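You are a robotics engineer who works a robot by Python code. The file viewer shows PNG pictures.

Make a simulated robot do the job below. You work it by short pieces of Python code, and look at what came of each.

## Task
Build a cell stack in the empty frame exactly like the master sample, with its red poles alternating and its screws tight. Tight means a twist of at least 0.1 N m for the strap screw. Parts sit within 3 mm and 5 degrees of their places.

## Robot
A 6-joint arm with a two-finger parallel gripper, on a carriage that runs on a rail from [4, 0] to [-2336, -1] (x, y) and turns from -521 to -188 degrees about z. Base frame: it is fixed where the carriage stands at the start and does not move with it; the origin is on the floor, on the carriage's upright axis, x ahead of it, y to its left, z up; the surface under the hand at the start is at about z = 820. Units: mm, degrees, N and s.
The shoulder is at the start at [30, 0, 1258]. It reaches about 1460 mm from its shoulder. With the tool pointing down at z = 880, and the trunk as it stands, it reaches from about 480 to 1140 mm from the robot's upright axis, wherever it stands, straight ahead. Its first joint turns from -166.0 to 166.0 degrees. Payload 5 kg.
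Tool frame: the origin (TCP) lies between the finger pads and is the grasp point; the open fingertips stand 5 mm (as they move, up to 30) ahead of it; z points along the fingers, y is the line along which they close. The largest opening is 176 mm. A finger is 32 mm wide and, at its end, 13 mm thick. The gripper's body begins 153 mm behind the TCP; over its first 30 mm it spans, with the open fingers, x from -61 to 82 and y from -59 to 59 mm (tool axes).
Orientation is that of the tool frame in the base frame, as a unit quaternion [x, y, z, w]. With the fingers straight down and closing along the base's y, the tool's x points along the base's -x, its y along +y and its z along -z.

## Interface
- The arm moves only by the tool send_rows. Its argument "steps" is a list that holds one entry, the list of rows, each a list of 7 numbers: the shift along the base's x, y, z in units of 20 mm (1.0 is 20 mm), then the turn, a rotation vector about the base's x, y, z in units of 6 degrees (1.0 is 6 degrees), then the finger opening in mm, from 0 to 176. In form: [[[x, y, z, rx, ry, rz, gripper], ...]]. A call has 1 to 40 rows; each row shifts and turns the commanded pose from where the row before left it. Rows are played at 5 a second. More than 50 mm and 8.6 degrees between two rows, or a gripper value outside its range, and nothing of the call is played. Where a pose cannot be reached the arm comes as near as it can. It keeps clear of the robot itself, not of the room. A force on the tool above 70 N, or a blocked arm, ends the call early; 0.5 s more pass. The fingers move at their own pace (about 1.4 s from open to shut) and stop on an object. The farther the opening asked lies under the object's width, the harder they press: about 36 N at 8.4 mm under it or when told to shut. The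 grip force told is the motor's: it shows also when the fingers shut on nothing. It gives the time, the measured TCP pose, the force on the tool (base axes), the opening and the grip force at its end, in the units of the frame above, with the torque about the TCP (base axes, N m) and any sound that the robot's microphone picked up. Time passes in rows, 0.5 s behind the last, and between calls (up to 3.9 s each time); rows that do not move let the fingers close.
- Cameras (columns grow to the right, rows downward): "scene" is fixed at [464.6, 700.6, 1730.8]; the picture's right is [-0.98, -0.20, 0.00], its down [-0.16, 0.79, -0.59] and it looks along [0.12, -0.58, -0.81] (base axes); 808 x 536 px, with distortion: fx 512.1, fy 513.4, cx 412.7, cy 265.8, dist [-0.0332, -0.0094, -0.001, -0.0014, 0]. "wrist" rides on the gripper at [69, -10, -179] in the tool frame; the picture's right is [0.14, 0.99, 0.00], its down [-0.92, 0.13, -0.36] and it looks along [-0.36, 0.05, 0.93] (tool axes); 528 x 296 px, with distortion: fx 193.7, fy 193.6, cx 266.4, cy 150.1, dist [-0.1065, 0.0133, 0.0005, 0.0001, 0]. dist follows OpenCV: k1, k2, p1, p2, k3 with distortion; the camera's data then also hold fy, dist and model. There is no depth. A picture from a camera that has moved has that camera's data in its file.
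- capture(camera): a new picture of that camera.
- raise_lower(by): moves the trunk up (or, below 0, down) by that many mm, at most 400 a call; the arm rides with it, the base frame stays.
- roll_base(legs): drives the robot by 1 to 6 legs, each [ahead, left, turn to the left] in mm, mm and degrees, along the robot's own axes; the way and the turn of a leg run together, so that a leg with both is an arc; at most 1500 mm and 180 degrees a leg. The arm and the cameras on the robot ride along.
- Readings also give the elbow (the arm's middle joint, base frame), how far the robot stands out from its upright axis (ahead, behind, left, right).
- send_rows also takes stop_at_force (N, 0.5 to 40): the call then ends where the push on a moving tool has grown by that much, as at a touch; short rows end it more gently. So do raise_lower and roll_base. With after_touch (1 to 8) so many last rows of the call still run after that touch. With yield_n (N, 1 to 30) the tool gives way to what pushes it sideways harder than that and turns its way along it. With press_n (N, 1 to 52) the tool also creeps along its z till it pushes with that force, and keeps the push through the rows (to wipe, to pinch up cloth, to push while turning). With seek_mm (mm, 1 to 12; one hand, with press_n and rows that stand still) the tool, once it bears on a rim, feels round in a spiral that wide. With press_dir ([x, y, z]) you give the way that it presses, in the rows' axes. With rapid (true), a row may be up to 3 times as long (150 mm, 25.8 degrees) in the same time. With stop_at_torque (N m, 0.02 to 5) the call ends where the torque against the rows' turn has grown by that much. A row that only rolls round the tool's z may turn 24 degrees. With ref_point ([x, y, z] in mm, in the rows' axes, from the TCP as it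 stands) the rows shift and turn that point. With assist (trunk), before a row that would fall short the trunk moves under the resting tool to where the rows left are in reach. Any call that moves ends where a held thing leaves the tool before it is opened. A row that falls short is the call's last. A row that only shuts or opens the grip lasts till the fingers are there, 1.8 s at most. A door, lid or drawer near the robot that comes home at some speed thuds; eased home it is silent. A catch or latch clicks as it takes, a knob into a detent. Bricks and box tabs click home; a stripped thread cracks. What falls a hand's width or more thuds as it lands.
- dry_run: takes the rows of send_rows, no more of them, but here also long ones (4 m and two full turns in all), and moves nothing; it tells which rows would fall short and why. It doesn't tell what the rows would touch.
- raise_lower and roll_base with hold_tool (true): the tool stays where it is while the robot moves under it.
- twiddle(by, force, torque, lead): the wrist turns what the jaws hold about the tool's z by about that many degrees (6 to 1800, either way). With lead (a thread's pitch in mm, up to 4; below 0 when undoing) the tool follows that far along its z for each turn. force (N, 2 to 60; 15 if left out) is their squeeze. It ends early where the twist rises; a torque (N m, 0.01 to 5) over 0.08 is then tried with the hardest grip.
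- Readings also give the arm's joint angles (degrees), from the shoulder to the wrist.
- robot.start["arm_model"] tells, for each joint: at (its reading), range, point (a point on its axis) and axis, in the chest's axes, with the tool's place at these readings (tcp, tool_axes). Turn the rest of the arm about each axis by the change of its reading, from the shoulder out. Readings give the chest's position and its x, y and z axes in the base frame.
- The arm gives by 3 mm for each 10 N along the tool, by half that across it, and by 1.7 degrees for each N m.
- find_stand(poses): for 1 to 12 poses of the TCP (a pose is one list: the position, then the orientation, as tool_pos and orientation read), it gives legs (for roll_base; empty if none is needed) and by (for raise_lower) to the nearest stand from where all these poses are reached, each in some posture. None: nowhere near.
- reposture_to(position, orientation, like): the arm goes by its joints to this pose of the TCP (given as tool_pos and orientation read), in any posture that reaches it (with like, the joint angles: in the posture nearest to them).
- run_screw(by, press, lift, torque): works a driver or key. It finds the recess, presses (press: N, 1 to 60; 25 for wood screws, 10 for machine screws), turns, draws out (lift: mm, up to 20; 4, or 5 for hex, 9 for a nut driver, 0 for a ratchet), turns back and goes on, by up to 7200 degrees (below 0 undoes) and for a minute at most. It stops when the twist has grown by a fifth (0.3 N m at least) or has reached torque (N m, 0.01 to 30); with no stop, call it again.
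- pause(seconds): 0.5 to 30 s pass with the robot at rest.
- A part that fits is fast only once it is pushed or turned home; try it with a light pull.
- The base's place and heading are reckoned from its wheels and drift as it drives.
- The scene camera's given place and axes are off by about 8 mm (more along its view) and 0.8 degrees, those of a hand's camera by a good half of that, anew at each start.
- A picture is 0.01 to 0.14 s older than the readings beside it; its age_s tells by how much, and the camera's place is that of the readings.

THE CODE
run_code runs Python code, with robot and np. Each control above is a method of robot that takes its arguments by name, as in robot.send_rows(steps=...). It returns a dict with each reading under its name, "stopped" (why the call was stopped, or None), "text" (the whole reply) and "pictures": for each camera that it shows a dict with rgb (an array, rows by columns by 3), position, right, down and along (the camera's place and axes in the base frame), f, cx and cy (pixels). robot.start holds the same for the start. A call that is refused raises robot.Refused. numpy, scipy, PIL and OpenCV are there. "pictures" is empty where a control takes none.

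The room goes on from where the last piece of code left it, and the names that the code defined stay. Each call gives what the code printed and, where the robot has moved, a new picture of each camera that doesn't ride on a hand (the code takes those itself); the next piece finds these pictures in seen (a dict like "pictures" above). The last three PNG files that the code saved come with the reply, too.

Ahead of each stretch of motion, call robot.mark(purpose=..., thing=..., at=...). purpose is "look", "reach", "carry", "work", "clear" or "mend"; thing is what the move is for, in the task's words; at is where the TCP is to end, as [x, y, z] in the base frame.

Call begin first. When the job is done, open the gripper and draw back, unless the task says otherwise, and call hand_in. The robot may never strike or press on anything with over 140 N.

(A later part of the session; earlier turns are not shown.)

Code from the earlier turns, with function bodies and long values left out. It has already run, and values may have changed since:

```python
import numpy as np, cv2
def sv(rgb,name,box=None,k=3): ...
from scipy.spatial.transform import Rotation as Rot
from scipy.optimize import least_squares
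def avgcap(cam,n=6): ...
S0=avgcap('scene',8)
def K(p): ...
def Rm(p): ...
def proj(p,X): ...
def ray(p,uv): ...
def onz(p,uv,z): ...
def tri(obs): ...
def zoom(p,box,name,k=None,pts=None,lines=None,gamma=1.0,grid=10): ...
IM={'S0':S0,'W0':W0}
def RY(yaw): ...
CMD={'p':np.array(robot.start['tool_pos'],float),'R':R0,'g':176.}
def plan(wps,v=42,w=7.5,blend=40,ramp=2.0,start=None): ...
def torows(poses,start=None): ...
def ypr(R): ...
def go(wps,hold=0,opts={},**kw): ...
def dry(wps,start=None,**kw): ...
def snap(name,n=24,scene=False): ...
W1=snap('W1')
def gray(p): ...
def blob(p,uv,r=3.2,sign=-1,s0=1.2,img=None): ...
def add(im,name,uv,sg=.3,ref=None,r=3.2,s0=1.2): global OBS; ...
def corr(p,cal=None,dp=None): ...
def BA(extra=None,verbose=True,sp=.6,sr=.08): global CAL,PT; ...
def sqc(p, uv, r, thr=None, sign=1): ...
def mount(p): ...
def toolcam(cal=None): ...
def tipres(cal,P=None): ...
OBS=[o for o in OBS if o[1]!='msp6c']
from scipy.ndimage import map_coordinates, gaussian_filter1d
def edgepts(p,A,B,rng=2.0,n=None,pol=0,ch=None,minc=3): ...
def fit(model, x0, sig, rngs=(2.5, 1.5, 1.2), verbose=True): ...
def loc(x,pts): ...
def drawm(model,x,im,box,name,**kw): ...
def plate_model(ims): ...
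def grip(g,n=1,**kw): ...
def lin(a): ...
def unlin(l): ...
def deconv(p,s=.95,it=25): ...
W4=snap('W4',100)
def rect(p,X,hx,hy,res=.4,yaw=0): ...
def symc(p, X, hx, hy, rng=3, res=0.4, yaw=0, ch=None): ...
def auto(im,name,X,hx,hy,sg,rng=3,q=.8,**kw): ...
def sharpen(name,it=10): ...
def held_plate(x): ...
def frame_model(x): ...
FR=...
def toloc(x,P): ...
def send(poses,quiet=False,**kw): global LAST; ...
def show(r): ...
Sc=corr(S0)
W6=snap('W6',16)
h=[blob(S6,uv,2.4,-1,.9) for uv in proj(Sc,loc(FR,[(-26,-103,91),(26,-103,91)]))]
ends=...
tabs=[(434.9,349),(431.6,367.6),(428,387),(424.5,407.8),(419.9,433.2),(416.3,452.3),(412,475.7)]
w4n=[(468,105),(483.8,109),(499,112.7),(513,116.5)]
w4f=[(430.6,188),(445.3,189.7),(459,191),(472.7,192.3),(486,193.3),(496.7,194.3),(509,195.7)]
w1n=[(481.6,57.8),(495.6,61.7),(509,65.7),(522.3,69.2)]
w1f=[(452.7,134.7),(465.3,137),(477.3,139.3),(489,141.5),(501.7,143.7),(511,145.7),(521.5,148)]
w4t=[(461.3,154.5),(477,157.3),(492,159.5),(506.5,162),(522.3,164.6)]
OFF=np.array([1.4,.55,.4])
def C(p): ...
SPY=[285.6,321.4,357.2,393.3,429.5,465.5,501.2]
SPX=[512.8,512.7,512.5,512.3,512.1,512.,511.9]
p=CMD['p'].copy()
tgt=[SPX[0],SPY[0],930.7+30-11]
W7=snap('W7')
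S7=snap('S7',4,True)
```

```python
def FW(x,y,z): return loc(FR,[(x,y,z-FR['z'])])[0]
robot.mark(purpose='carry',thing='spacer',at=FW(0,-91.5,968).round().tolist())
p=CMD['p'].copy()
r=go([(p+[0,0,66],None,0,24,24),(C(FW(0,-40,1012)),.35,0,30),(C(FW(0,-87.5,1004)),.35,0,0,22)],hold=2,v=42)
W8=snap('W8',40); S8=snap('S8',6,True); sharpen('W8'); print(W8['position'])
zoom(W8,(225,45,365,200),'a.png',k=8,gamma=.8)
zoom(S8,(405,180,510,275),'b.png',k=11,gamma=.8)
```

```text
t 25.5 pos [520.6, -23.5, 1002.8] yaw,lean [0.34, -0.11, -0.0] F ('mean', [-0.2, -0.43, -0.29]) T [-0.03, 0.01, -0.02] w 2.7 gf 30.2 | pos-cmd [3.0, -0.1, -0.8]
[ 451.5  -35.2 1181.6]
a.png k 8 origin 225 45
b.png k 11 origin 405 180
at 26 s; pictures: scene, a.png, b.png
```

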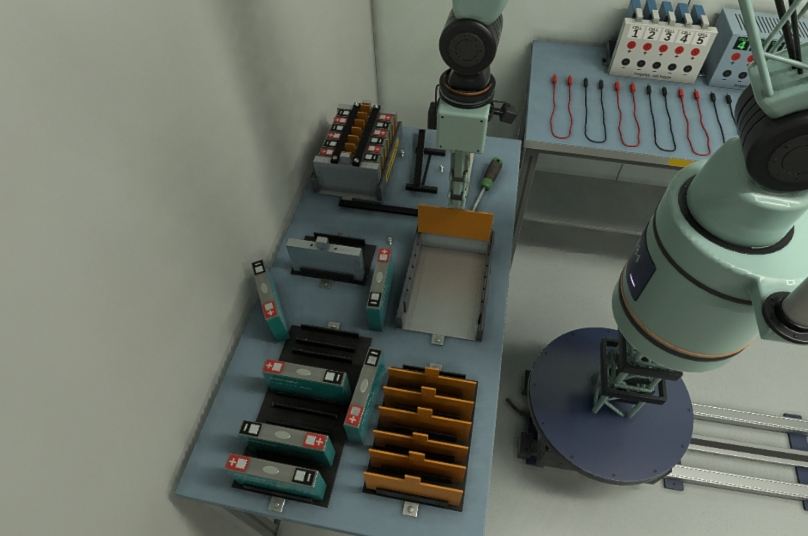

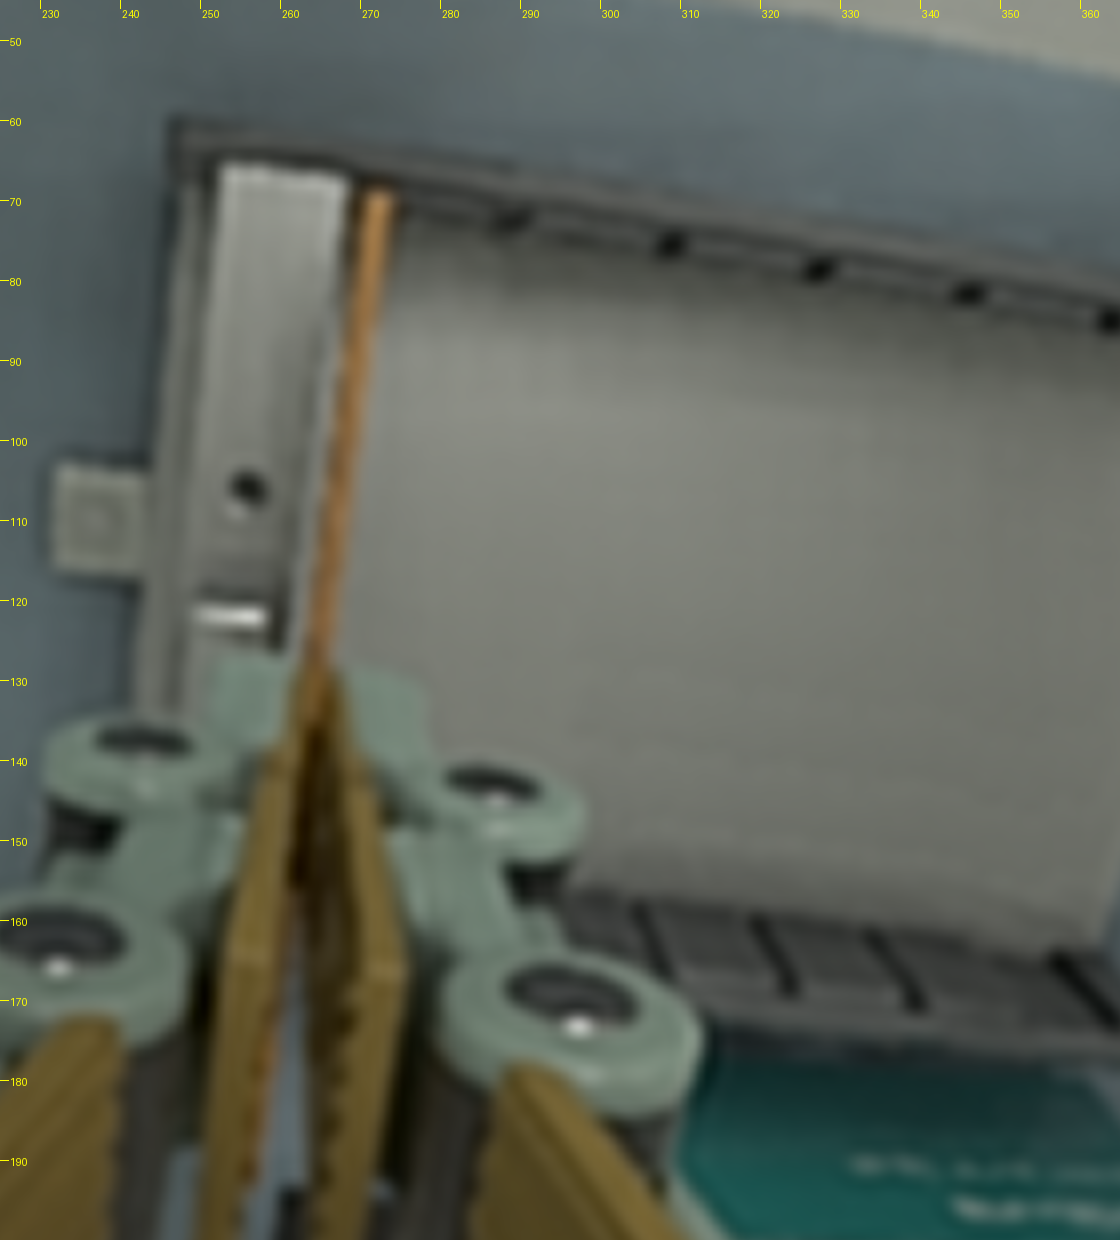

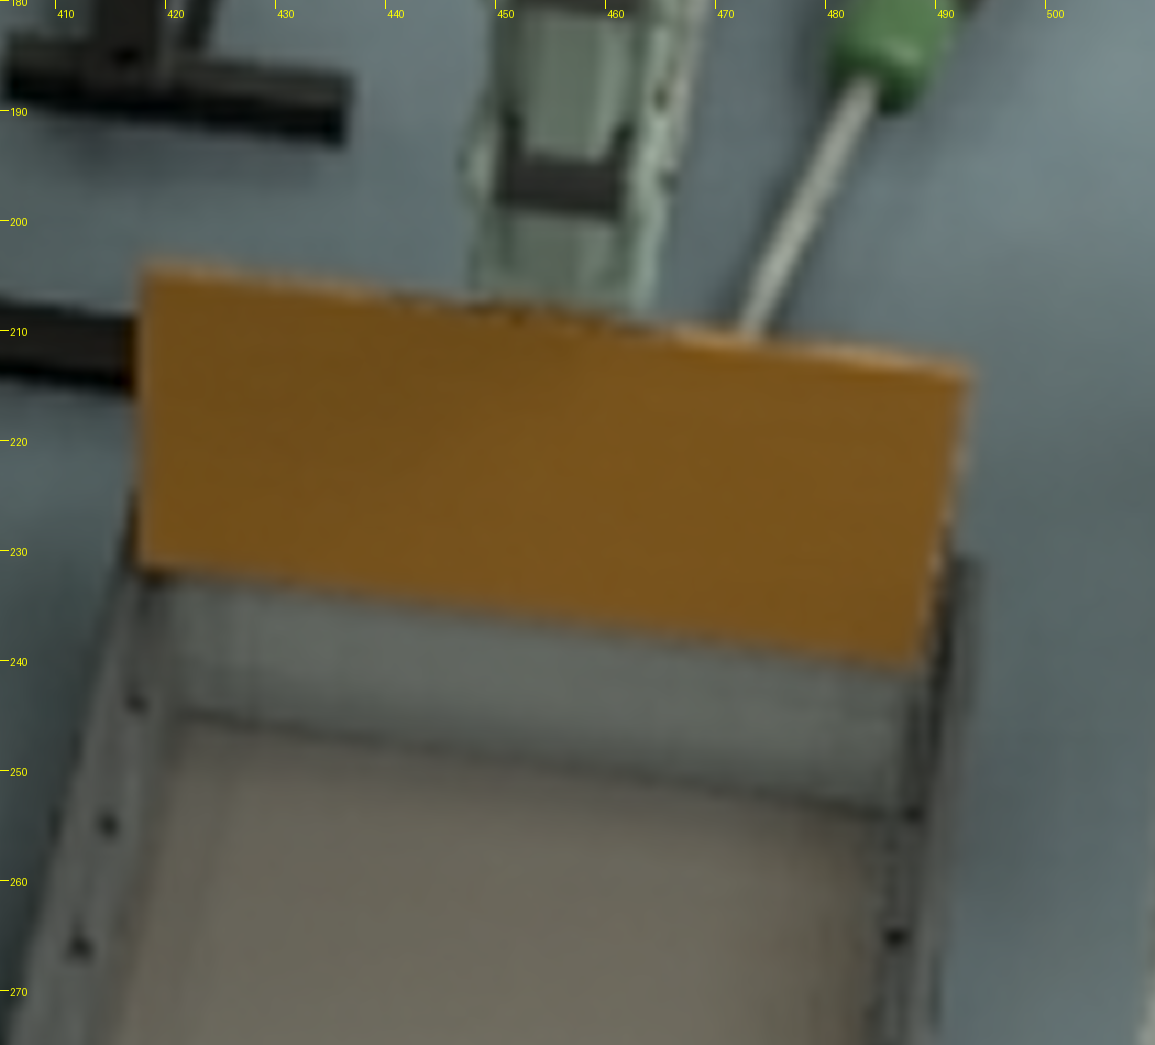

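```python
def fingermask(p):
    # rough mask of the picture's part hidden by the hand
    m=np.zeros((296,528),np.uint8); h=p['w']/2*.95
    cv2.fillPoly(m,[np.array([(246-h,118),(268-h,120),(268-h*1.25,296),(80-h,296),(150-h,230),(205-h*1.3,160),(224-h,130)],np.int32),np.array([(262+h,124+h*.2),(284+h,124+h*.2),(300+h,138+h*.2),(322+h*1.3,170),(410+h,296),(262+h*1.2,296),(258+h,160)],np.int32),np.array([(0,235),(100,235),(120,262),(430,278),(445,268),(528,268),(528,296),(0,296)],np.int32)],1)
    return m
def localize(im,extra_pts=(),segs=None,sp=.8,sr=.1,verbose=True,hide=None):
    p=IM[im]; p['dp']=np.zeros(6); m=fingermask(p)
    if hide: cv2.fillPoly(m,[np.array(h,np.int32) for h in hide],1)
    def vis(uv): 
        u,v=np.round(uv).astype(int); return 5<u<522 and 5<v<290 and not m[v,u]
    for it,rng in enumerate((2.,1.2)):
        pc=corr(p); P=[]
        for k in ('h1','h2','h3','h4'):
            uv=proj(pc,PT[k])[0]
            if vis(uv) and (PT[k]-pc['position'])@pc['along']>100:
                n=blob(dict(p,rgbf=p.get('raw',p['rgbf'])),uv,3,-1,1.2)
                if np.hypot(*(n-uv))<1.5: P.append((PT[k],n,.15))
        P+=list(extra_pts)
        Lb,Wo,H=FR['Lb'],FR['Wo'],FR['H']; c=dict(ch=(-1,.2,.8),minc=1.5)
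        SG=segs if segs is not None else [((-Wo,-Lb+3,H),(-Wo,0,H),c),((-Wo,0,H),(-Wo,Lb-3,H),c),((-68,Lb,0),(-18,Lb,0),{}),((18,Lb,0),(66,Lb,0),{}),((-Wo+2,Lb,H),(-Wo+6,Lb,H),{}),((Wo-2,Lb,H),(Wo-6,Lb,H),{}),((Wo,50,H),(Wo,Lb-3,H),{})]+[((sx*FR['tw'],sy*(Lb+5),FR['tz']),(sx*FR['tw'],sy*(Lb+20),FR['tz']),{}) for sx in(1,-1) for sy in(1,-1)]
        E=[]
        for a,b,o in SG:
            A,B=loc(FR,[a,b]); es=[e for e in edgepts(p,A,B,rng,**o) if vis(e[1])]
            if es: E.append((np.array([A+(B-A)*e[0] for e in es]),np.array([e[1] for e in es]),np.array([e[2] for e in es])))
        def parts(d):
            pc=corr(p,None,d)
            return [(proj(pc,X)[0]-uv)/s for X,uv,s in P]+[((proj(pc,X)-uv)*n).sum(1)/.2/np.sqrt(max(1,len(X)/3)) for X,uv,n in E]
        s=least_squares(lambda d:np.concatenate(parts(d)+[d/np.array([sp]*3+[sr]*3)]),p['dp'],loss='soft_l1'); p['dp']=s.x
    if verbose: print(im,'dp',np.round(s.x,2).tolist(),'pts',len(P),'edges',len(E),'rms',np.sqrt(np.mean(np.concatenate(parts(s.x))**2)).round(2),'cam',corr(p)['position'])
ORG=dict(ch=(1,0,-1),minc=3)
def spacer_model(sn,wn,bottom=True):
    def m(x):
        L,T,Hh=x['L'],x['T'],x['Hh'];o=[]
        def S(im,a,b,**k):
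            P=Rot.from_euler('xy',[x['rx'],x['ry']],degrees=True).apply(np.array([a,b],float)); o.append((im,*loc(x,P),k))
        if wn:
            S(wn,(-L+3,-T,0),(-25,-T,0),**ORG);S(wn,(-L+3,T,0),(-25,T,0),**ORG);S(wn,(-L,-.5,0),(-L,.5,0),**ORG)
        if sn:
            S(sn,(L,0,-5),(L,0,-Hh+8),**ORG);S(sn,(-L,0,-5),(-L,0,-Hh+8),**ORG)
            if bottom: S(sn,(-L+6,1.5,-Hh),(L-6,1.5,-Hh),**ORG)
            S(sn,(-L+4,-1.5,0),(-25,-1.5,0),**ORG);S(sn,(25,-1.5,0),(L-4,-1.5,0),**ORG)
        return o
    return m
localize('W8')
SPc=fit(spacer_model('S8','W8'),dict(x=520,y=-23.5,z=959.6,yaw=.35,rx=0,ry=0,L=78,T=1.7,Hh=86),dict(x=3,y=3,z=3,yaw=.5,rx=.3,ry=.5,L=1,T=.5,Hh=3),verbose=2)
print(toloc(FR,[SPc['x'],SPc['y'],SPc['z']]))
def plate_w(im):
    def m(x):
        L,T=78,x['T']
        return [(im,*loc(x,[(*a,0),(*b,0)])) for a,b in [((-L+3,-T),(-22,-T)),((-L+3,T),(-22,T)),((-L,-T+2),(-L,T-2))]]
    return m
PA=fit(plate_w('W8'),dict(x=519.1,y=-38.6,z=912.2,yaw=.35,T=10),dict(x=3,y=3,yaw=1,T=.5),verbose=2); print(toloc(FR,[PA['x'],PA['y'],PA['z']]))
drawm(spacer_model('S8','W8'),SPc,'S8',(405,190,510,255),'b.png',gamma=.8)
```

```text
W8 dp [0.34, 0.37, 0.23, -0.05, 0.05, 0.02] pts 4 edges 11 rms 0.61 cam [ 452.2  -30.5 1177.6]
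{'x': (523.2, 0.24), 'y': (-23.93, 0.23), 'z': (959.92, 0.36), 'yaw': (0.43, 0.25), 'rx': (-0.0, 0.3), 'ry': (0.5, 0.27), 'L': (78.17, 0.2), 'T': (1.85, 0.1), 'Hh': (84.48, 0.7)}
[('W8', 15, -0.08), ('W8', 15, 0.07), ('W8', 2, -0.12), ('S8', 7, -0.01), ('S8', 7, 0.1), ('S8', 22, -0.01), ('S8', 8, -0.06), ('S8', 7, 0.0)]
[[  4.2 -88.6 138.8]]
{'x': (519.9, 0.15), 'y': (-36.51, 0.39), 'yaw': (0.67, 0.48), 'T': (11.16, 0.14)}
[('W8', 13, -0.01), ('W8', 9, 0.01), ('W8', 4, 0.01)]
[[   0.8 -101.1   91. ]]
b.png k 13 origin 405 190
at 26 s; pictures: b.png
```

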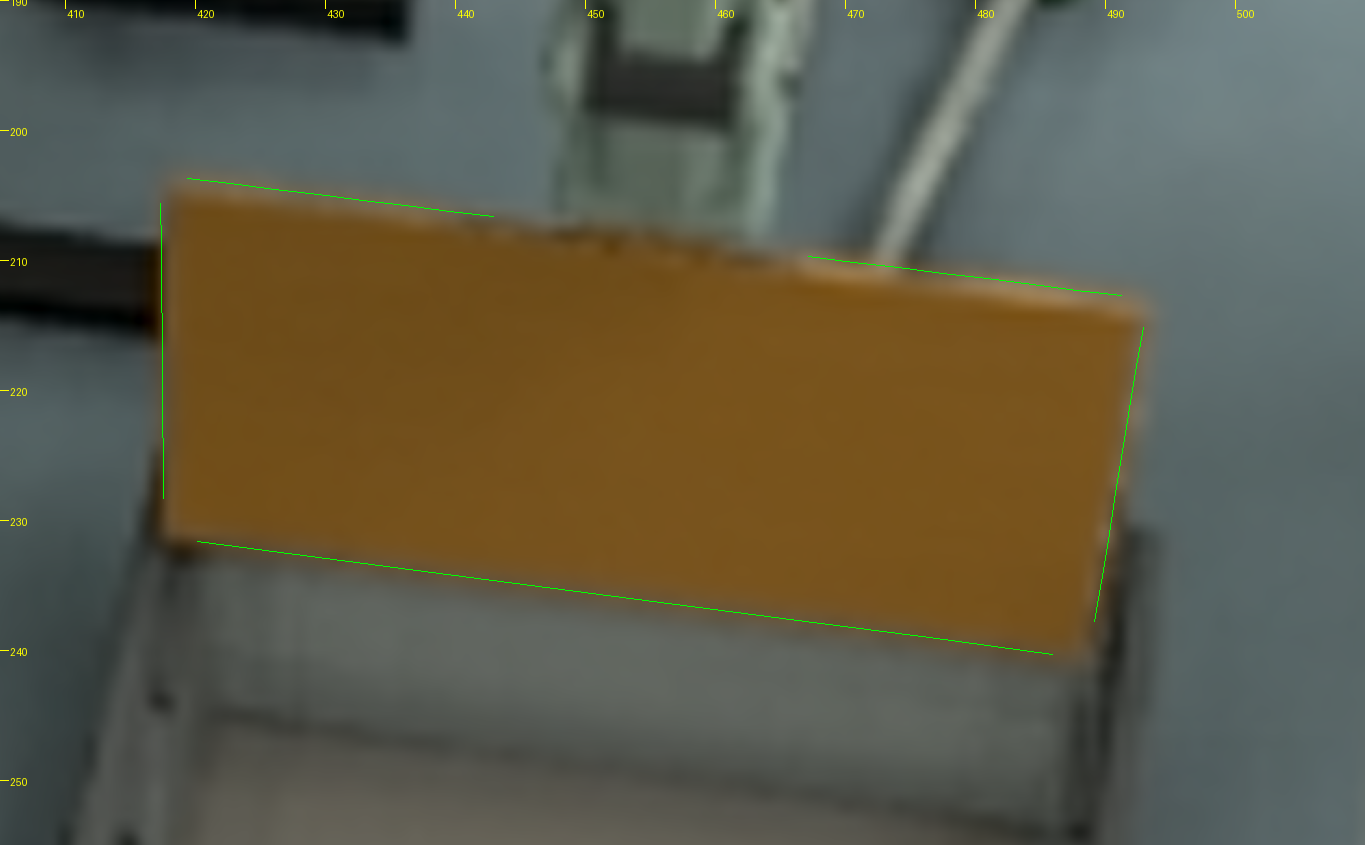

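```python
sharpen('W7')
def prof(p,a,b,n=None):
    n=n or int(np.hypot(b[0]-a[0],b[1]-a[1]))+1
    q=np.linspace(a,b,n); return np.stack([map_coordinates(p['rgbf'][...,c],[q[:,1],q[:,0]],order=1) for c in range(3)],1).round().astype(int).T
print(prof(W7,(273,63),(272,73),11)); print(prof(W8,(273,63),(272,73),11))
print(onz(corr(W7),[(272.4,68.4)],905),W7['tcp'],corr(W7)['position']); print(onz(corr(W8),[(272.4,68.6)],959.6),W8['tcp'])
print(prof(S8,(413,222),(423,222)));print(prof(S8,(487,222),(497,222)))
print(prof(S0,(388,354),(398,354)));print(prof(S0,(472,368),(482,368)))
zoom(S8,(408,198,432,238),'a.png',k=25,grid=2);zoom(S8,(478,205,502,245),'b.png',k=25,grid=2)
```

```text
[[ 86  86  86  69  44  48  90 142 161 161 159]
 [101 101  99  76  44  39  69 104 116 114 112]
 [103 104 102  75  38  27  44  62  62  58  57]]
[[ 59  57  59  52  35  40  84 132 145 141 141]
 [ 64  61  62  53  33  32  64  99 105 100 100]
 [ 64  58  59  49  27  22  42  61  58  53  53]]
[[437.2 283.5 905. ]] [513.8 283.5 948.1] [ 445.6  277.5 1123.8]
[[444.4 -24.6 959.6]] [ 520.6  -23.5 1002.8]
[[61 60 60 62 70 78 88 90 91 91 92]
 [74 73 73 70 67 59 58 58 58 58 59]
 [74 74 74 69 56 34 21 15 15 14 15]]
[[101 101 102 100  98 102  89  73  70  69  69]
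 [ 64  64  65  65  70  88  90  83  83  83  83]
 [ 17  17  18  21  34  66  81  80  83  83  83]]
[[76 76 80 88 63 67 73 75 76 76 77]
 [90 90 92 91 52 43 44 45 45 45 46]
 [92 92 92 86 36 17 12 11 11 10 10]]
[[ 79  81  84  84  82  92 102  92  90  90  89]
 [ 46  48  50  51  54  76 103 104 105 106 105]
 [ 12  12  14  16  24  58  96 104 107 108 107]]
a.png k 25 origin 408 198
b.png k 25 origin 478 205
at 26 s; pictures: a.png, b.png
```

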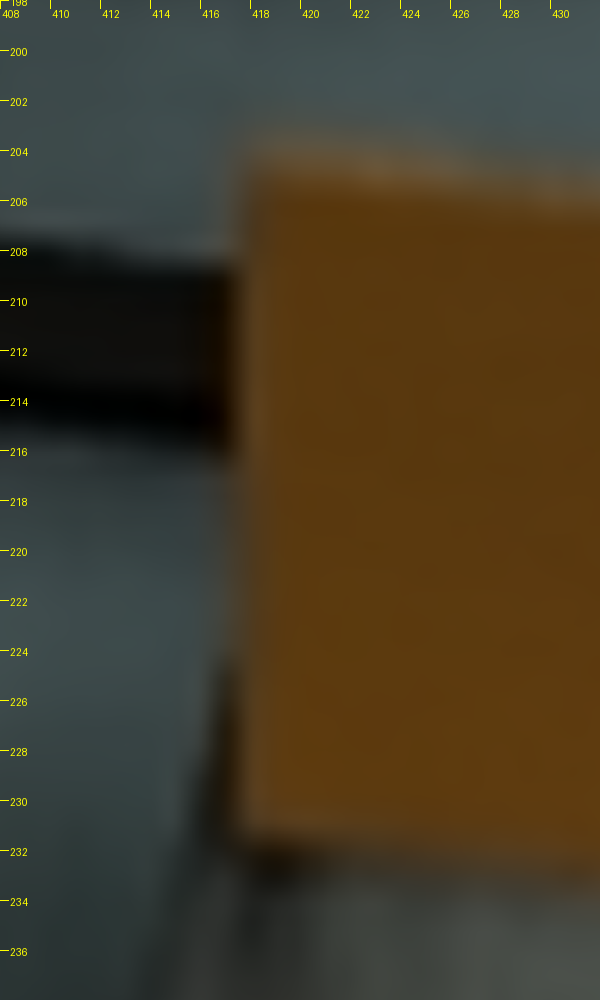

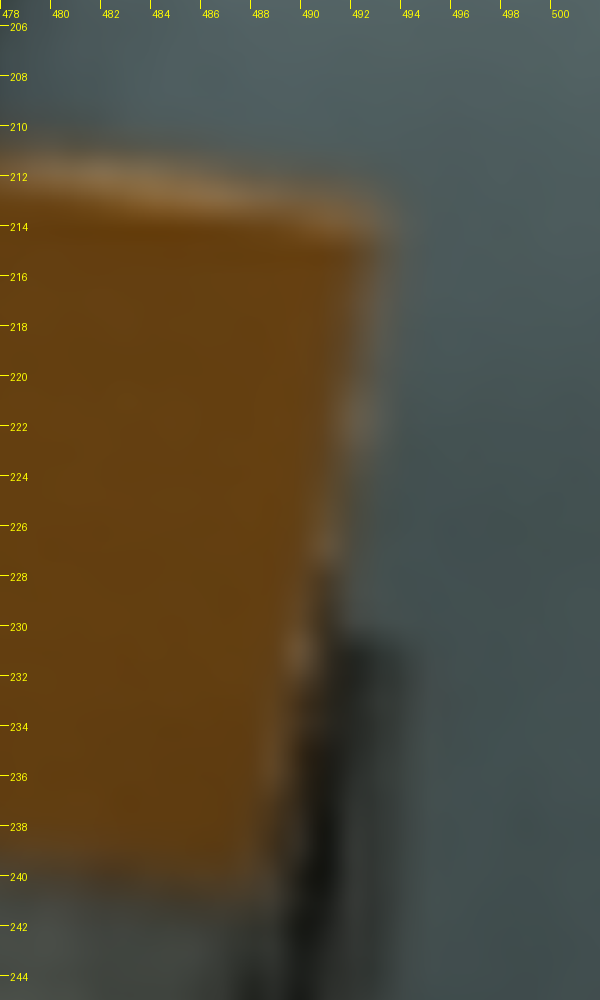

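```python
def chroma_shift(p,box):
    a=p.get('raw',p['rgbf']).astype(np.float32); x0,y0,x1,y1=box
    Y=a@np.array([.299,.587,.114],np.float32); Cr=a[...,0]-Y; Cb=a[...,2]-Y
    out=[]
    for ax in(1,0):
        G=lambda I,s=0: np.gradient(cv2.GaussianBlur(I,(0,0),s) if s else I,axis=ax)
        A=G(Y,1.)**2; B=G(Cr)**2+G(Cb)**2; A=A**.5;B=B**.5
        A=A-cv2.GaussianBlur(A,(0,0),4);B=B-cv2.GaussianBlur(B,(0,0),4)
        c=[(A*np.roll(B,-s,ax))[y0:y1,x0:x1].sum() for s in(-1,0,1)]
        out.append(round(float(.5*(c[0]-c[2])/(c[0]-2*c[1]+c[2])),2))
    return out
print([chroma_shift(S0,b) for b in[(220,250,400,500),(360,340,490,510),(300,95,520,230),(540,10,750,170)]])
print([chroma_shift(IM[k],(20,20,510,230)) for k in('W0','W1','W2','W4','W7')])
localize('W7')
print(onz(corr(W7),[(272.4,68.4),(305.6,73.7),(337.5,78.8)],905))
```

```text
[[0.13, 0.02], [-0.25, 0.04], [0.09, -0.12], [0.22, -0.06]]
[[-0.03, 0.02], [0.0, -0.08], [0.09, -0.02], [-0.03, 0.16], [0.03, 0.22]]
W7 dp [-0.17, -2.98, 0.97, 0.03, 0.01, 0.05] pts 0 edges 8 rms 0.47 cam [ 443.2  277.  1121.8]
[[434.8 283.1 905. ]
 [434.9 318.7 905. ]
 [434.5 354.2 905. ]]
at 26 s; pictures: none, as the robot has not moved
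```

```python
localize('W6'); sharpen('W6')
hw=(265.9,118.2)
X,rr=tri([(corr(W6),hw),(Sc,h[0]),(corr(W8),blob(dict(W8,rgbf=W8['raw']),(256,106),2.6,-1,1.3))]); print(toloc(FR,X),rr)
print(toloc(FR,onz(corr(W8),[(252.2,68),(268.5,70),(249.3,100),(264.3,102),(256,106),(272.2,70),(267.7,102)],912.5)))
print(prof(W8,(247,75),(277,75))[1]); print(prof(W8,(245,95),(275,95))[1])
print(toloc(FR,onz(corr(W8),[(289,72.5),(308.7,75.4),(327.4,78.6),(346,81.7),(364,85)],FR['z']+42)))
```

```text
W6 dp [0.46, -2.21, 1.33, 0.13, -0.09, -0.02] pts 4 edges 10 rms 0.7 cam [ 450.5  -44.3 1119.4]
[[ -25.6 -102.8   91. ]] [array([ 0.6, -0.1]), array([-0.1, -0. ]), array([-0.5, -0. ])]
[[ -73.7 -113.3   91.3]
 [ -74.   -92.2   91.3]
 [ -32.6 -112.6   91.3]
 [ -32.6  -92.2   91.3]
 [ -25.8 -102.7   91.3]
 [ -74.6  -87.5   91.3]
 [ -33.2  -87.7   91.3]]
[ 52  72  76  65  69  99 126 129 125 124 126 126 125 126 128 130 129 130 136 135 104  60  44  64  93  97  76  55  52  58  58]
[ 64  82  83  76  80  96 111 112 109 107 108 110 110 106 100  95  94  91  81  83 103 109  86  74  86 103 113 118 117 116 117]
[[-76.  -60.1  42. ]
 [-76.2 -29.2  42. ]
 [-76.1   0.9  42. ]
 [-76.3  31.6  42. ]
 [-76.3  62.4  42. ]]
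at 26 s; pictures: none, as the robot has not moved
```

```python
def spacer_model(sn,wn,bottom=True):
    def m(x):
        L,T,Hh=78,x['T'],x['Hh'];o=[]
        def S(im,a,b,**k):
            P=Rot.from_euler('xy',[x['rx'],x['ry']],degrees=True).apply(np.array([a,b],float)); o.append((im,*loc(x,P),k))
        if wn:
            S(wn,(-L+3,-T,0),(-25,-T,0),**ORG);S(wn,(-L+3,T,0),(-25,T,0),**ORG);S(wn,(-L,-.5,0),(-L,.5,0),ch=(1,0,0))
        if sn:
            b=x['b']
            S(sn,(L+b,0,-5),(L+b,0,-Hh+8),**ORG);S(sn,(-L-b+.9,0,-5),(-L-b+.9,0,-Hh+8),**ORG)
            if bottom: S(sn,(-L+6,1.5,-Hh),(L-6,1.5,-Hh),**ORG)
            S(sn,(-L+4,-1.5,0),(-25,-1.5,0),**ORG);S(sn,(25,-1.5,0),(L-4,-1.5,0),**ORG)
        return o
    return m
def meas_spacer(tag,dz,dx=1.6,n=24):
    w=snap('W'+tag,n); s=snap('S'+tag,4,True); sharpen('W'+tag); localize('W'+tag)
    c=corr(w)['position']; x0=dict(x=c[0]+68.3+dx,y=c[1]+6.6,z=c[2]-174.8-dz,yaw=.35,rx=0,ry=0,T=1.8,Hh=84.5,b=.5)
    x=fit(spacer_model('S'+tag,'W'+tag),x0,dict(x=3,y=3,z=2,yaw=.5,rx=.2,ry=.4,T=.5,Hh=1.5,b=.4),verbose=1)
    print('local top',toloc(FR,[x['x'],x['y'],x['z']])[0],'start',toloc(FR,[x0['x'],x0['y'],x0['z']])[0]); return x
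p=CMD['p'].copy()
r=go([(p+[-3.5,-2.2,-5],None,0)],v=4,ramp=1,opts=dict(stop_at_force=3))
x=meas_spacer('9',42.9)
zoom(IM['W9'],(240,55,300,130),'a.png',k=14,gamma=.8)
```

```text
t 26.5 pos [517.7, -27.0, 999.4] yaw,lean [0.34, -0.11, -0.11] F [-1.0, -0.1, -0.1] T [-0.02, 0.03, 0.0] w 2.7 gf 29.6 | pos-cmd [3.6, -1.4, 0.8]
W9 dp [-0.42, 0.0, 1.0, -0.02, 0.01, 0.17] pts 4 edges 11 rms 0.6 cam [ 448.6  -32.  1172.7]
{'x': (519.02, 0.17), 'y': (-25.71, 0.21), 'z': (954.91, 0.36), 'yaw': (0.45, 0.23), 'rx': (-0.0, 0.2), 'ry': (0.51, 0.24), 'T': (1.81, 0.1), 'Hh': (84.22, 0.58), 'b': (0.75, 0.19)}
local top [ -0.  -90.3 133.7] start [ -0.6 -90.1 133.8]
a.png k 14 origin 240 55
at 26 s; pictures: scene, a.png
```

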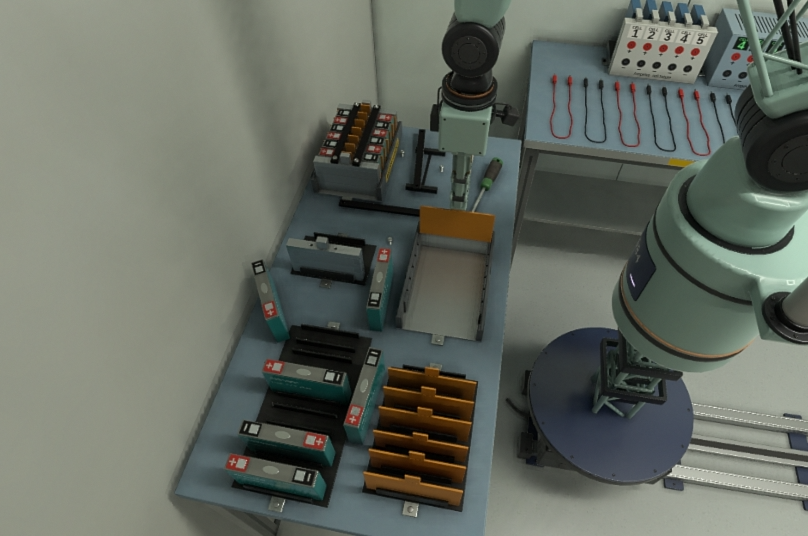

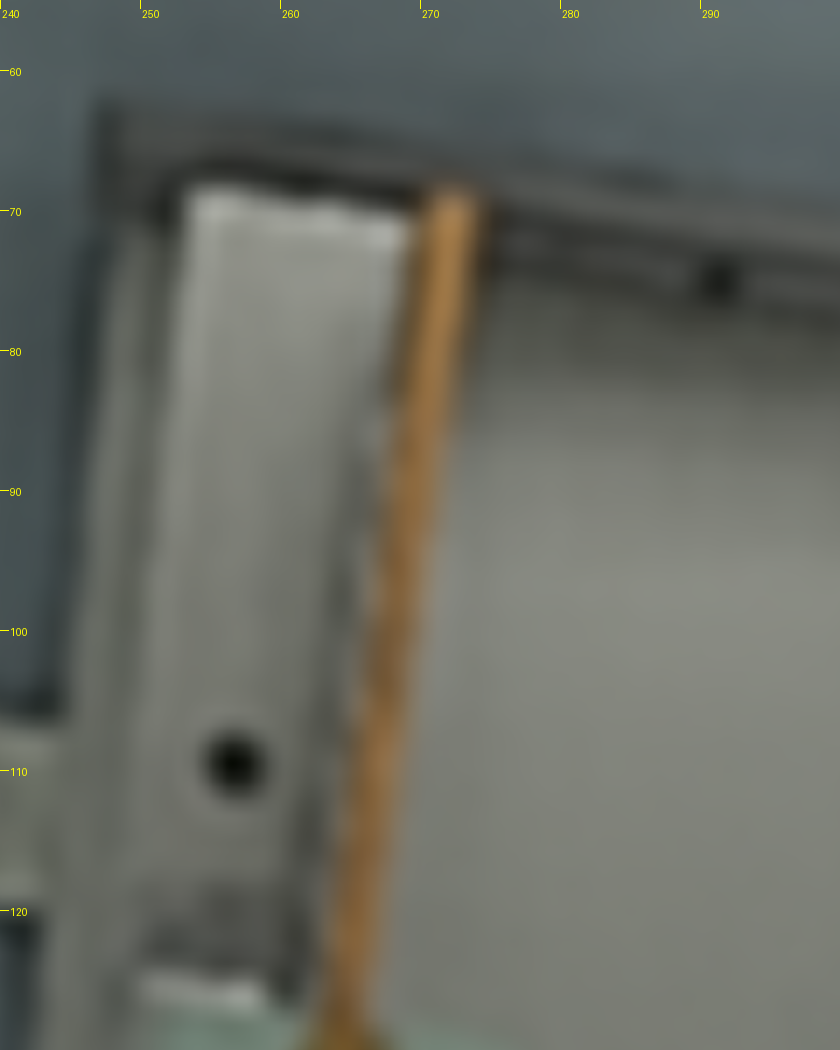

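```python
p=CMD['p'].copy()
r=go([(p+[0.1,-.7,-2],None,0,1),(p+[0.1,-.7,-29.5],None,0)],v=4,ramp=1,opts=dict(stop_at_force=2.5))
x=meas_spacer('10',42.9)
zoom(IM['S10'],(405,180,510,275),'b.png',k=10,gamma=.8)
```

```text
t 27.8 pos [517.0, -26.3, 992.2] yaw,lean [0.34, 0.0, -0.11] F [0.3, -0.6, -0.3] T [0.03, 0.04, -0.01] w 2.7 gf 29.4 | pos-cmd [2.8, 0.0, 0.4]
  > stopped in row 4: the force on the tool changed by as much as was asked; the commanded pose now lies on the row's line, as far along as the tool got
W10 dp [0.24, -0.53, 0.97, 0.11, -0.08, 0.13] pts 4 edges 11 rms 0.56 cam [ 449.2  -32.8 1166.5]
{'x': (519.08, 0.17), 'y': (-26.62, 0.21), 'z': (948.28, 0.35), 'yaw': (0.49, 0.22), 'rx': (-0.03, 0.2), 'ry': (0.54, 0.24), 'T': (1.76, 0.1), 'Hh': (83.22, 0.6), 'b': (0.85, 0.2)}
local top [  0.  -91.3 127.1] start [  0.  -90.9 127.7]
b.png k 10 origin 405 180
at 28 s; pictures: scene, b.png
```

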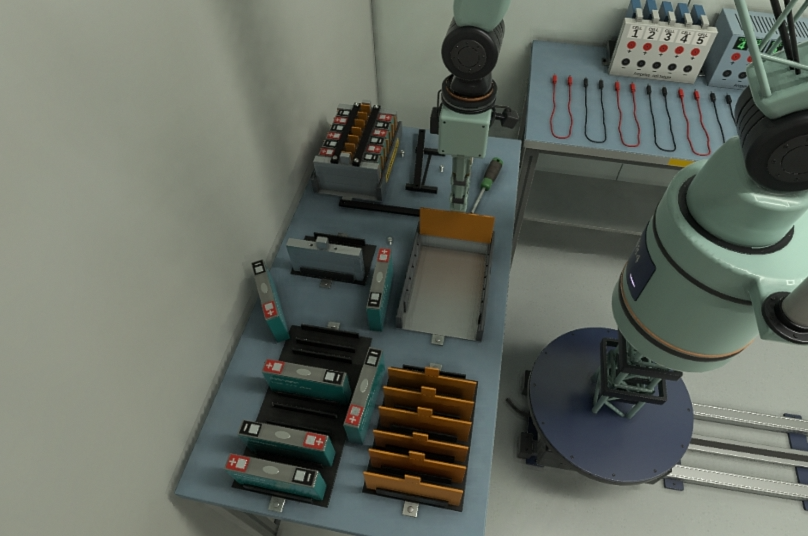

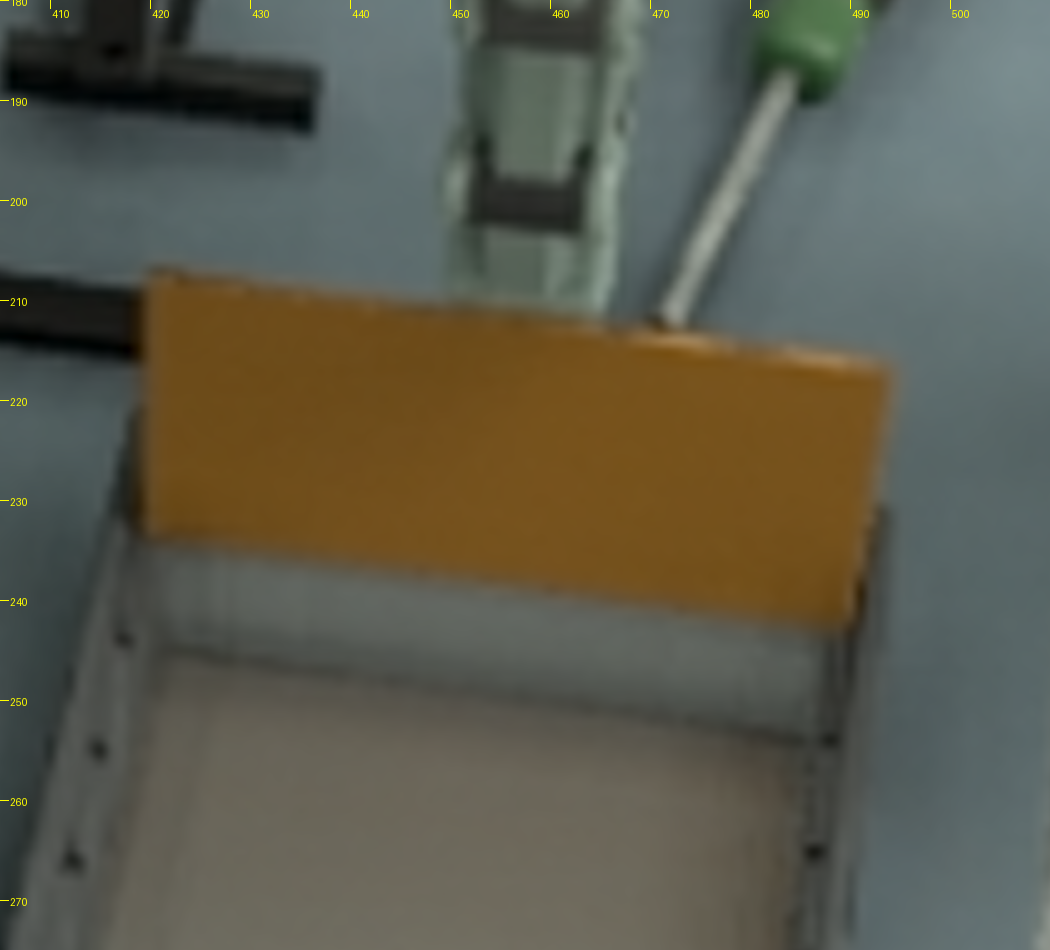

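```python
p=CMD['p'].copy()
r=go([(p+[0,0,-23],None,0)],v=4,ramp=1,opts=dict(stop_at_force=5))
x=meas_spacer('11',42.9)
zoom(IM['S11'],(405,180,510,275),'b.png',k=10,gamma=.8)
```

```text
t 29.5 pos [515.5, -26.3, 968.4] yaw,lean [0.34, -0.11, -0.0] F [0.2, 0.1, -0.1] T [-0.03, -0.06, -0.02] w 2.7 gf 30.1 | pos-cmd [1.3, 0.0, -0.4]
W11 dp [0.31, -0.01, -0.02, 0.02, -0.04, -0.07] pts 4 edges 11 rms 0.73 cam [ 447.8  -32.1 1144.1]
{'x': (518.89, 0.31), 'y': (-24.62, 0.25), 'z': (927.77, 0.39), 'yaw': (0.27, 0.26), 'rx': (-0.05, 0.21), 'ry': (0.83, 0.34), 'T': (0.02, 0.1), 'Hh': (82.37, 0.63), 'b': (0.64, 0.21)}
local top [ -0.2 -89.3 106.6] start [ -1.3 -90.1 105.3]
b.png k 10 origin 405 180
at 29 s; pictures: scene, b.png
```

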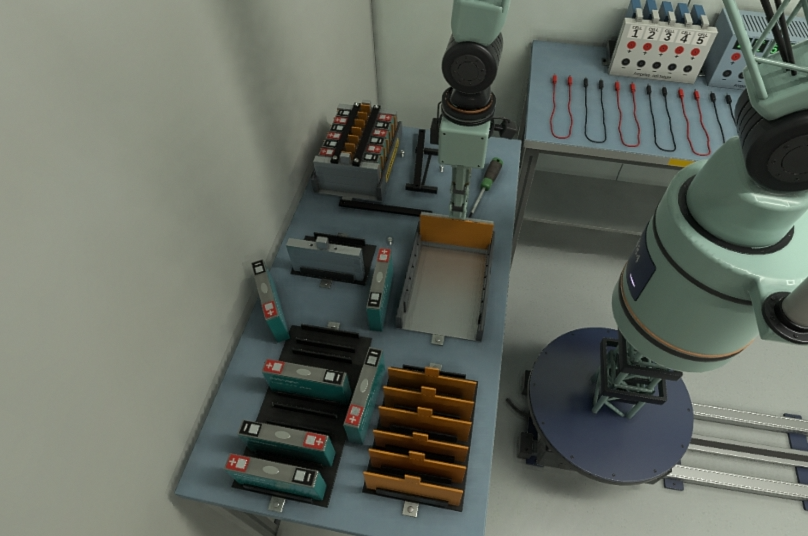

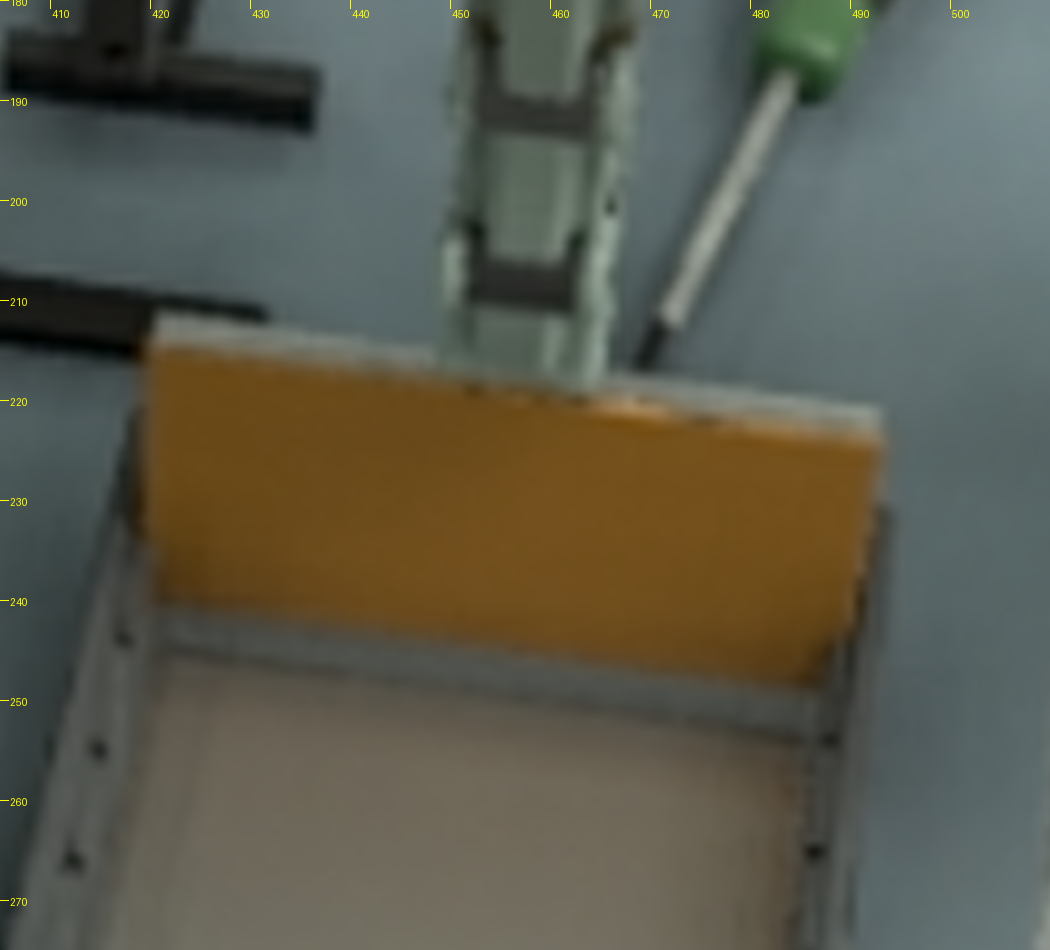

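```python
cellpx=dict(A=((382.9,256.4),(374.8,296),907.3),B=((354.8,410.5),(371.2,359.3),907.3),C=((268.8,306.3),(259,268.7),907.3),R1=((276.5,366.3),(329.3,376),910),R2=((310.3,439.8),(253.8,428.8),910),R3=((241,463),(299.2,475.2),910))
CELL={}
for k,(a,b,z) in cellpx.items():
    P=onz(Sc,[a,b],z); yaw=np.degrees(np.arctan2(*(P[0]-P[1])[1::-1]))
    Q=[symc(S0,X,10.5,11,3,yaw=yaw,ch='min') for X in P]; P=np.array([q[0] for q in Q]); yaw=np.degrees(np.arctan2(*(P[0]-P[1])[1::-1]))
    CELL[k]=dict(x=P[:,0].mean(),y=P[:,1].mean(),z=z-2,yaw=yaw)   # local +x points to the red pole
    print(k,P.mean(0),'red towards',round(yaw,2),'pole spacing',np.linalg.norm(P[0]-P[1]).round(1),[round(q[1],2) for q in Q])
def cell_model(ims,bottom=()):
    def m(x):
        L,T=x['L'],x['T'];o=[]
        for im in ims:
            for a,b in [((-26,-T),(26,-T)),((-26,T),(26,T))]: o.append((im,*loc(x,[(*a,0),(*b,0)])))
            for s in(1,-1):
                t=x['tz']; c=48.3*s
                for a,b in [((c-5,-7.5),(c+5,-7.5)),((c-5,7.5),(c+5,7.5)),((c-7.5,-5),(c-7.5,5)),((c+7.5,-5),(c+7.5,5))]:
                    o.append((im,*loc(x,[((a[0]-c)*x['s']/7.5+c,a[1]*x['s']/7.5,t),((b[0]-c)*x['s']/7.5+c,b[1]*x['s']/7.5,t)]),dict(ch=(0,.5,.5))))
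        return o
    return m
xa=fit(cell_model(['S0','W2']),dict(CELL['A'],L=74,T=13.25,tz=2,s=7.5),dict(x=2,y=2,z=2,yaw=1,T=1,tz=2,s=1),rngs=(1.5,1.2),verbose=1)
drawm(cell_model(['W2']),xa,'W2',(295,15,435,80),'a.png',gamma=.8)
zoom(S0,(245,250,310,350),'b.png',k=10,gamma=.8)
```

```text
A [649.6 132.5 907.3] red towards -86.55 pole spacing 95.7 [np.float64(0.95), np.float64(0.96)]
B [623.8 360.  907.3] red towards 86.82 pole spacing 95.9 [np.float64(0.95), np.float64(0.96)]
C [865.2 200.5 907.3] red towards 122.29 pole spacing 94.2 [np.float64(0.98), np.float64(0.98)]
R1 [733.1 357.1 910. ] red towards 0.27 pole spacing 96.1 [np.float64(0.98), np.float64(0.97)]
R2 [732.3 469.2 910. ] red towards -179.64 pole spacing 96.1 [np.float64(0.97), np.float64(0.99)]
R3 [732.1 525.3 910. ] red towards 0.26 pole spacing 96.1 [np.float64(0.97), np.float64(0.99)]
{'x': (649.72, 0.08), 'y': (133.16, 0.15), 'z': (905.15, 0.56), 'yaw': (-86.57, 0.13), 'T': (12.59, 0.11), 'tz': (2.17, 0.59), 's': (7.17, 0.09)}
a.png k 10 origin 295 15
b.png k 10 origin 245 250
at 29 s; pictures: a.png, b.png
```

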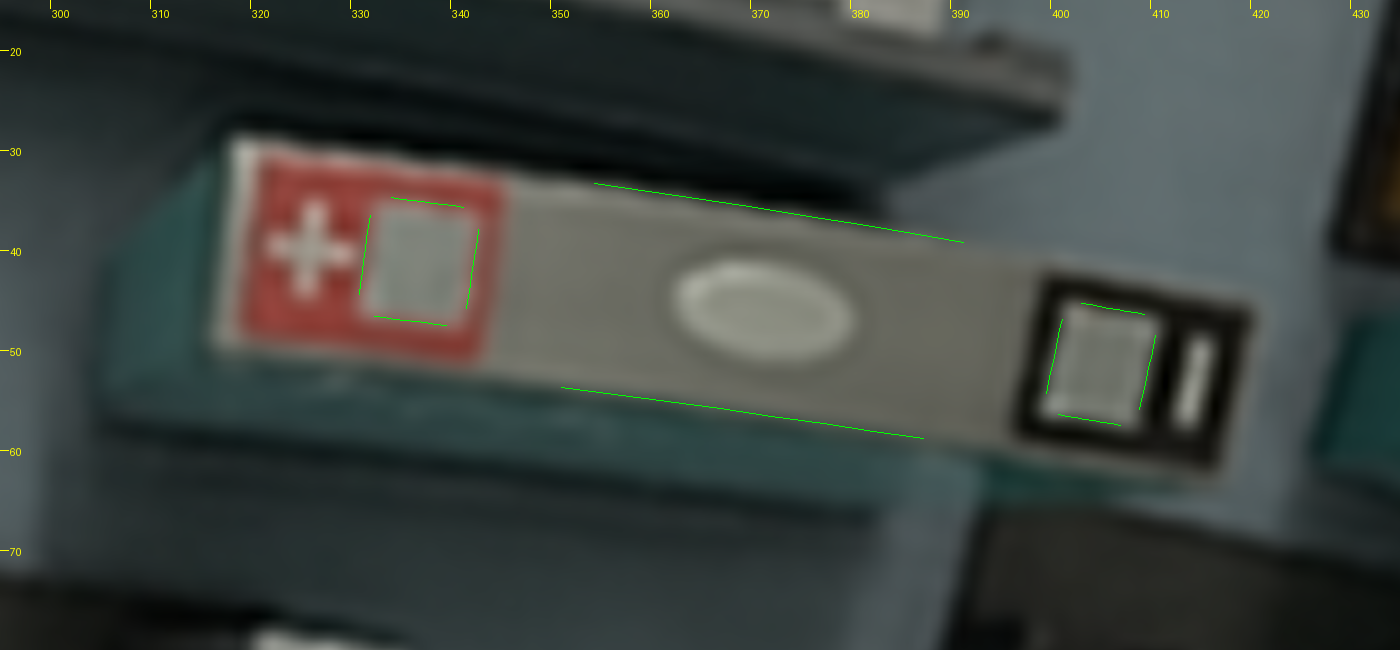

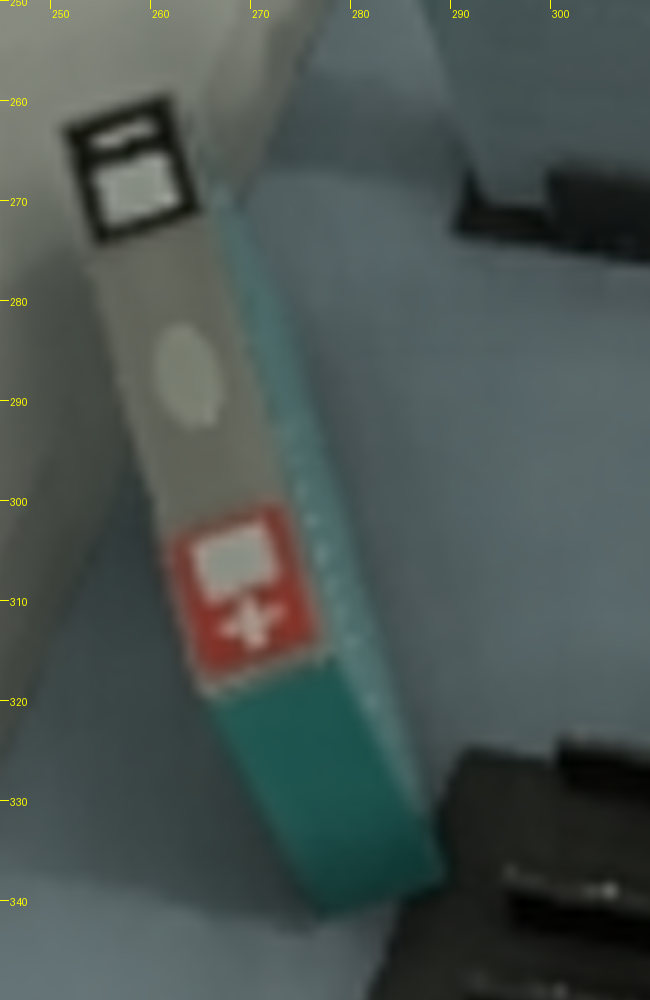

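```python
OFF=np.array([1.6,0,0.])
def cellgrasp(k,yaw,z,off=6.):
    c=CELL[k]; xt=RY(yaw).apply([1,0,0]); return np.array([c['x'],c['y'],z])-xt*off
robot.mark(purpose='clear',thing='spacer',at=[518,-26,1000])
p=CMD['p'].copy()
r=send([(p,CMD['R'],11)]*2,quiet=True)
yb=CELL['B']['yaw']-90; tgt=cellgrasp('B',yb,896)
robot.mark(purpose='reach',thing='cell',at=tgt.round().tolist())
r=go([(p+[0,0,22],None,11,10,22),(C([tgt[0],tgt[1],985]),yb,170,40),(C(tgt),yb,170,0,22)],v=42)
W12=snap('W12'); S12=snap('S12',4,True); sharpen('W12')
zoom(W12,(0,0,528,296),'a.png',k=3,grid=50,gamma=.8)
zoom(S12,(300,195,510,460),'b.png',k=5,gamma=.8)
```

```text
t 34.1 pos [629.8, 360.6, 896.2] yaw,lean [-3.32, 0.12, 0.11] F [-0.1, 0.0, 1.0] T [0.03, -0.03, 0.01] w 169.6 gf 0.1 | pos-cmd [1.6, 0.9, 0.2]
a.png k 3 origin 0 0
b.png k 5 origin 300 195
at 34 s; pictures: scene, a.png, b.png
```

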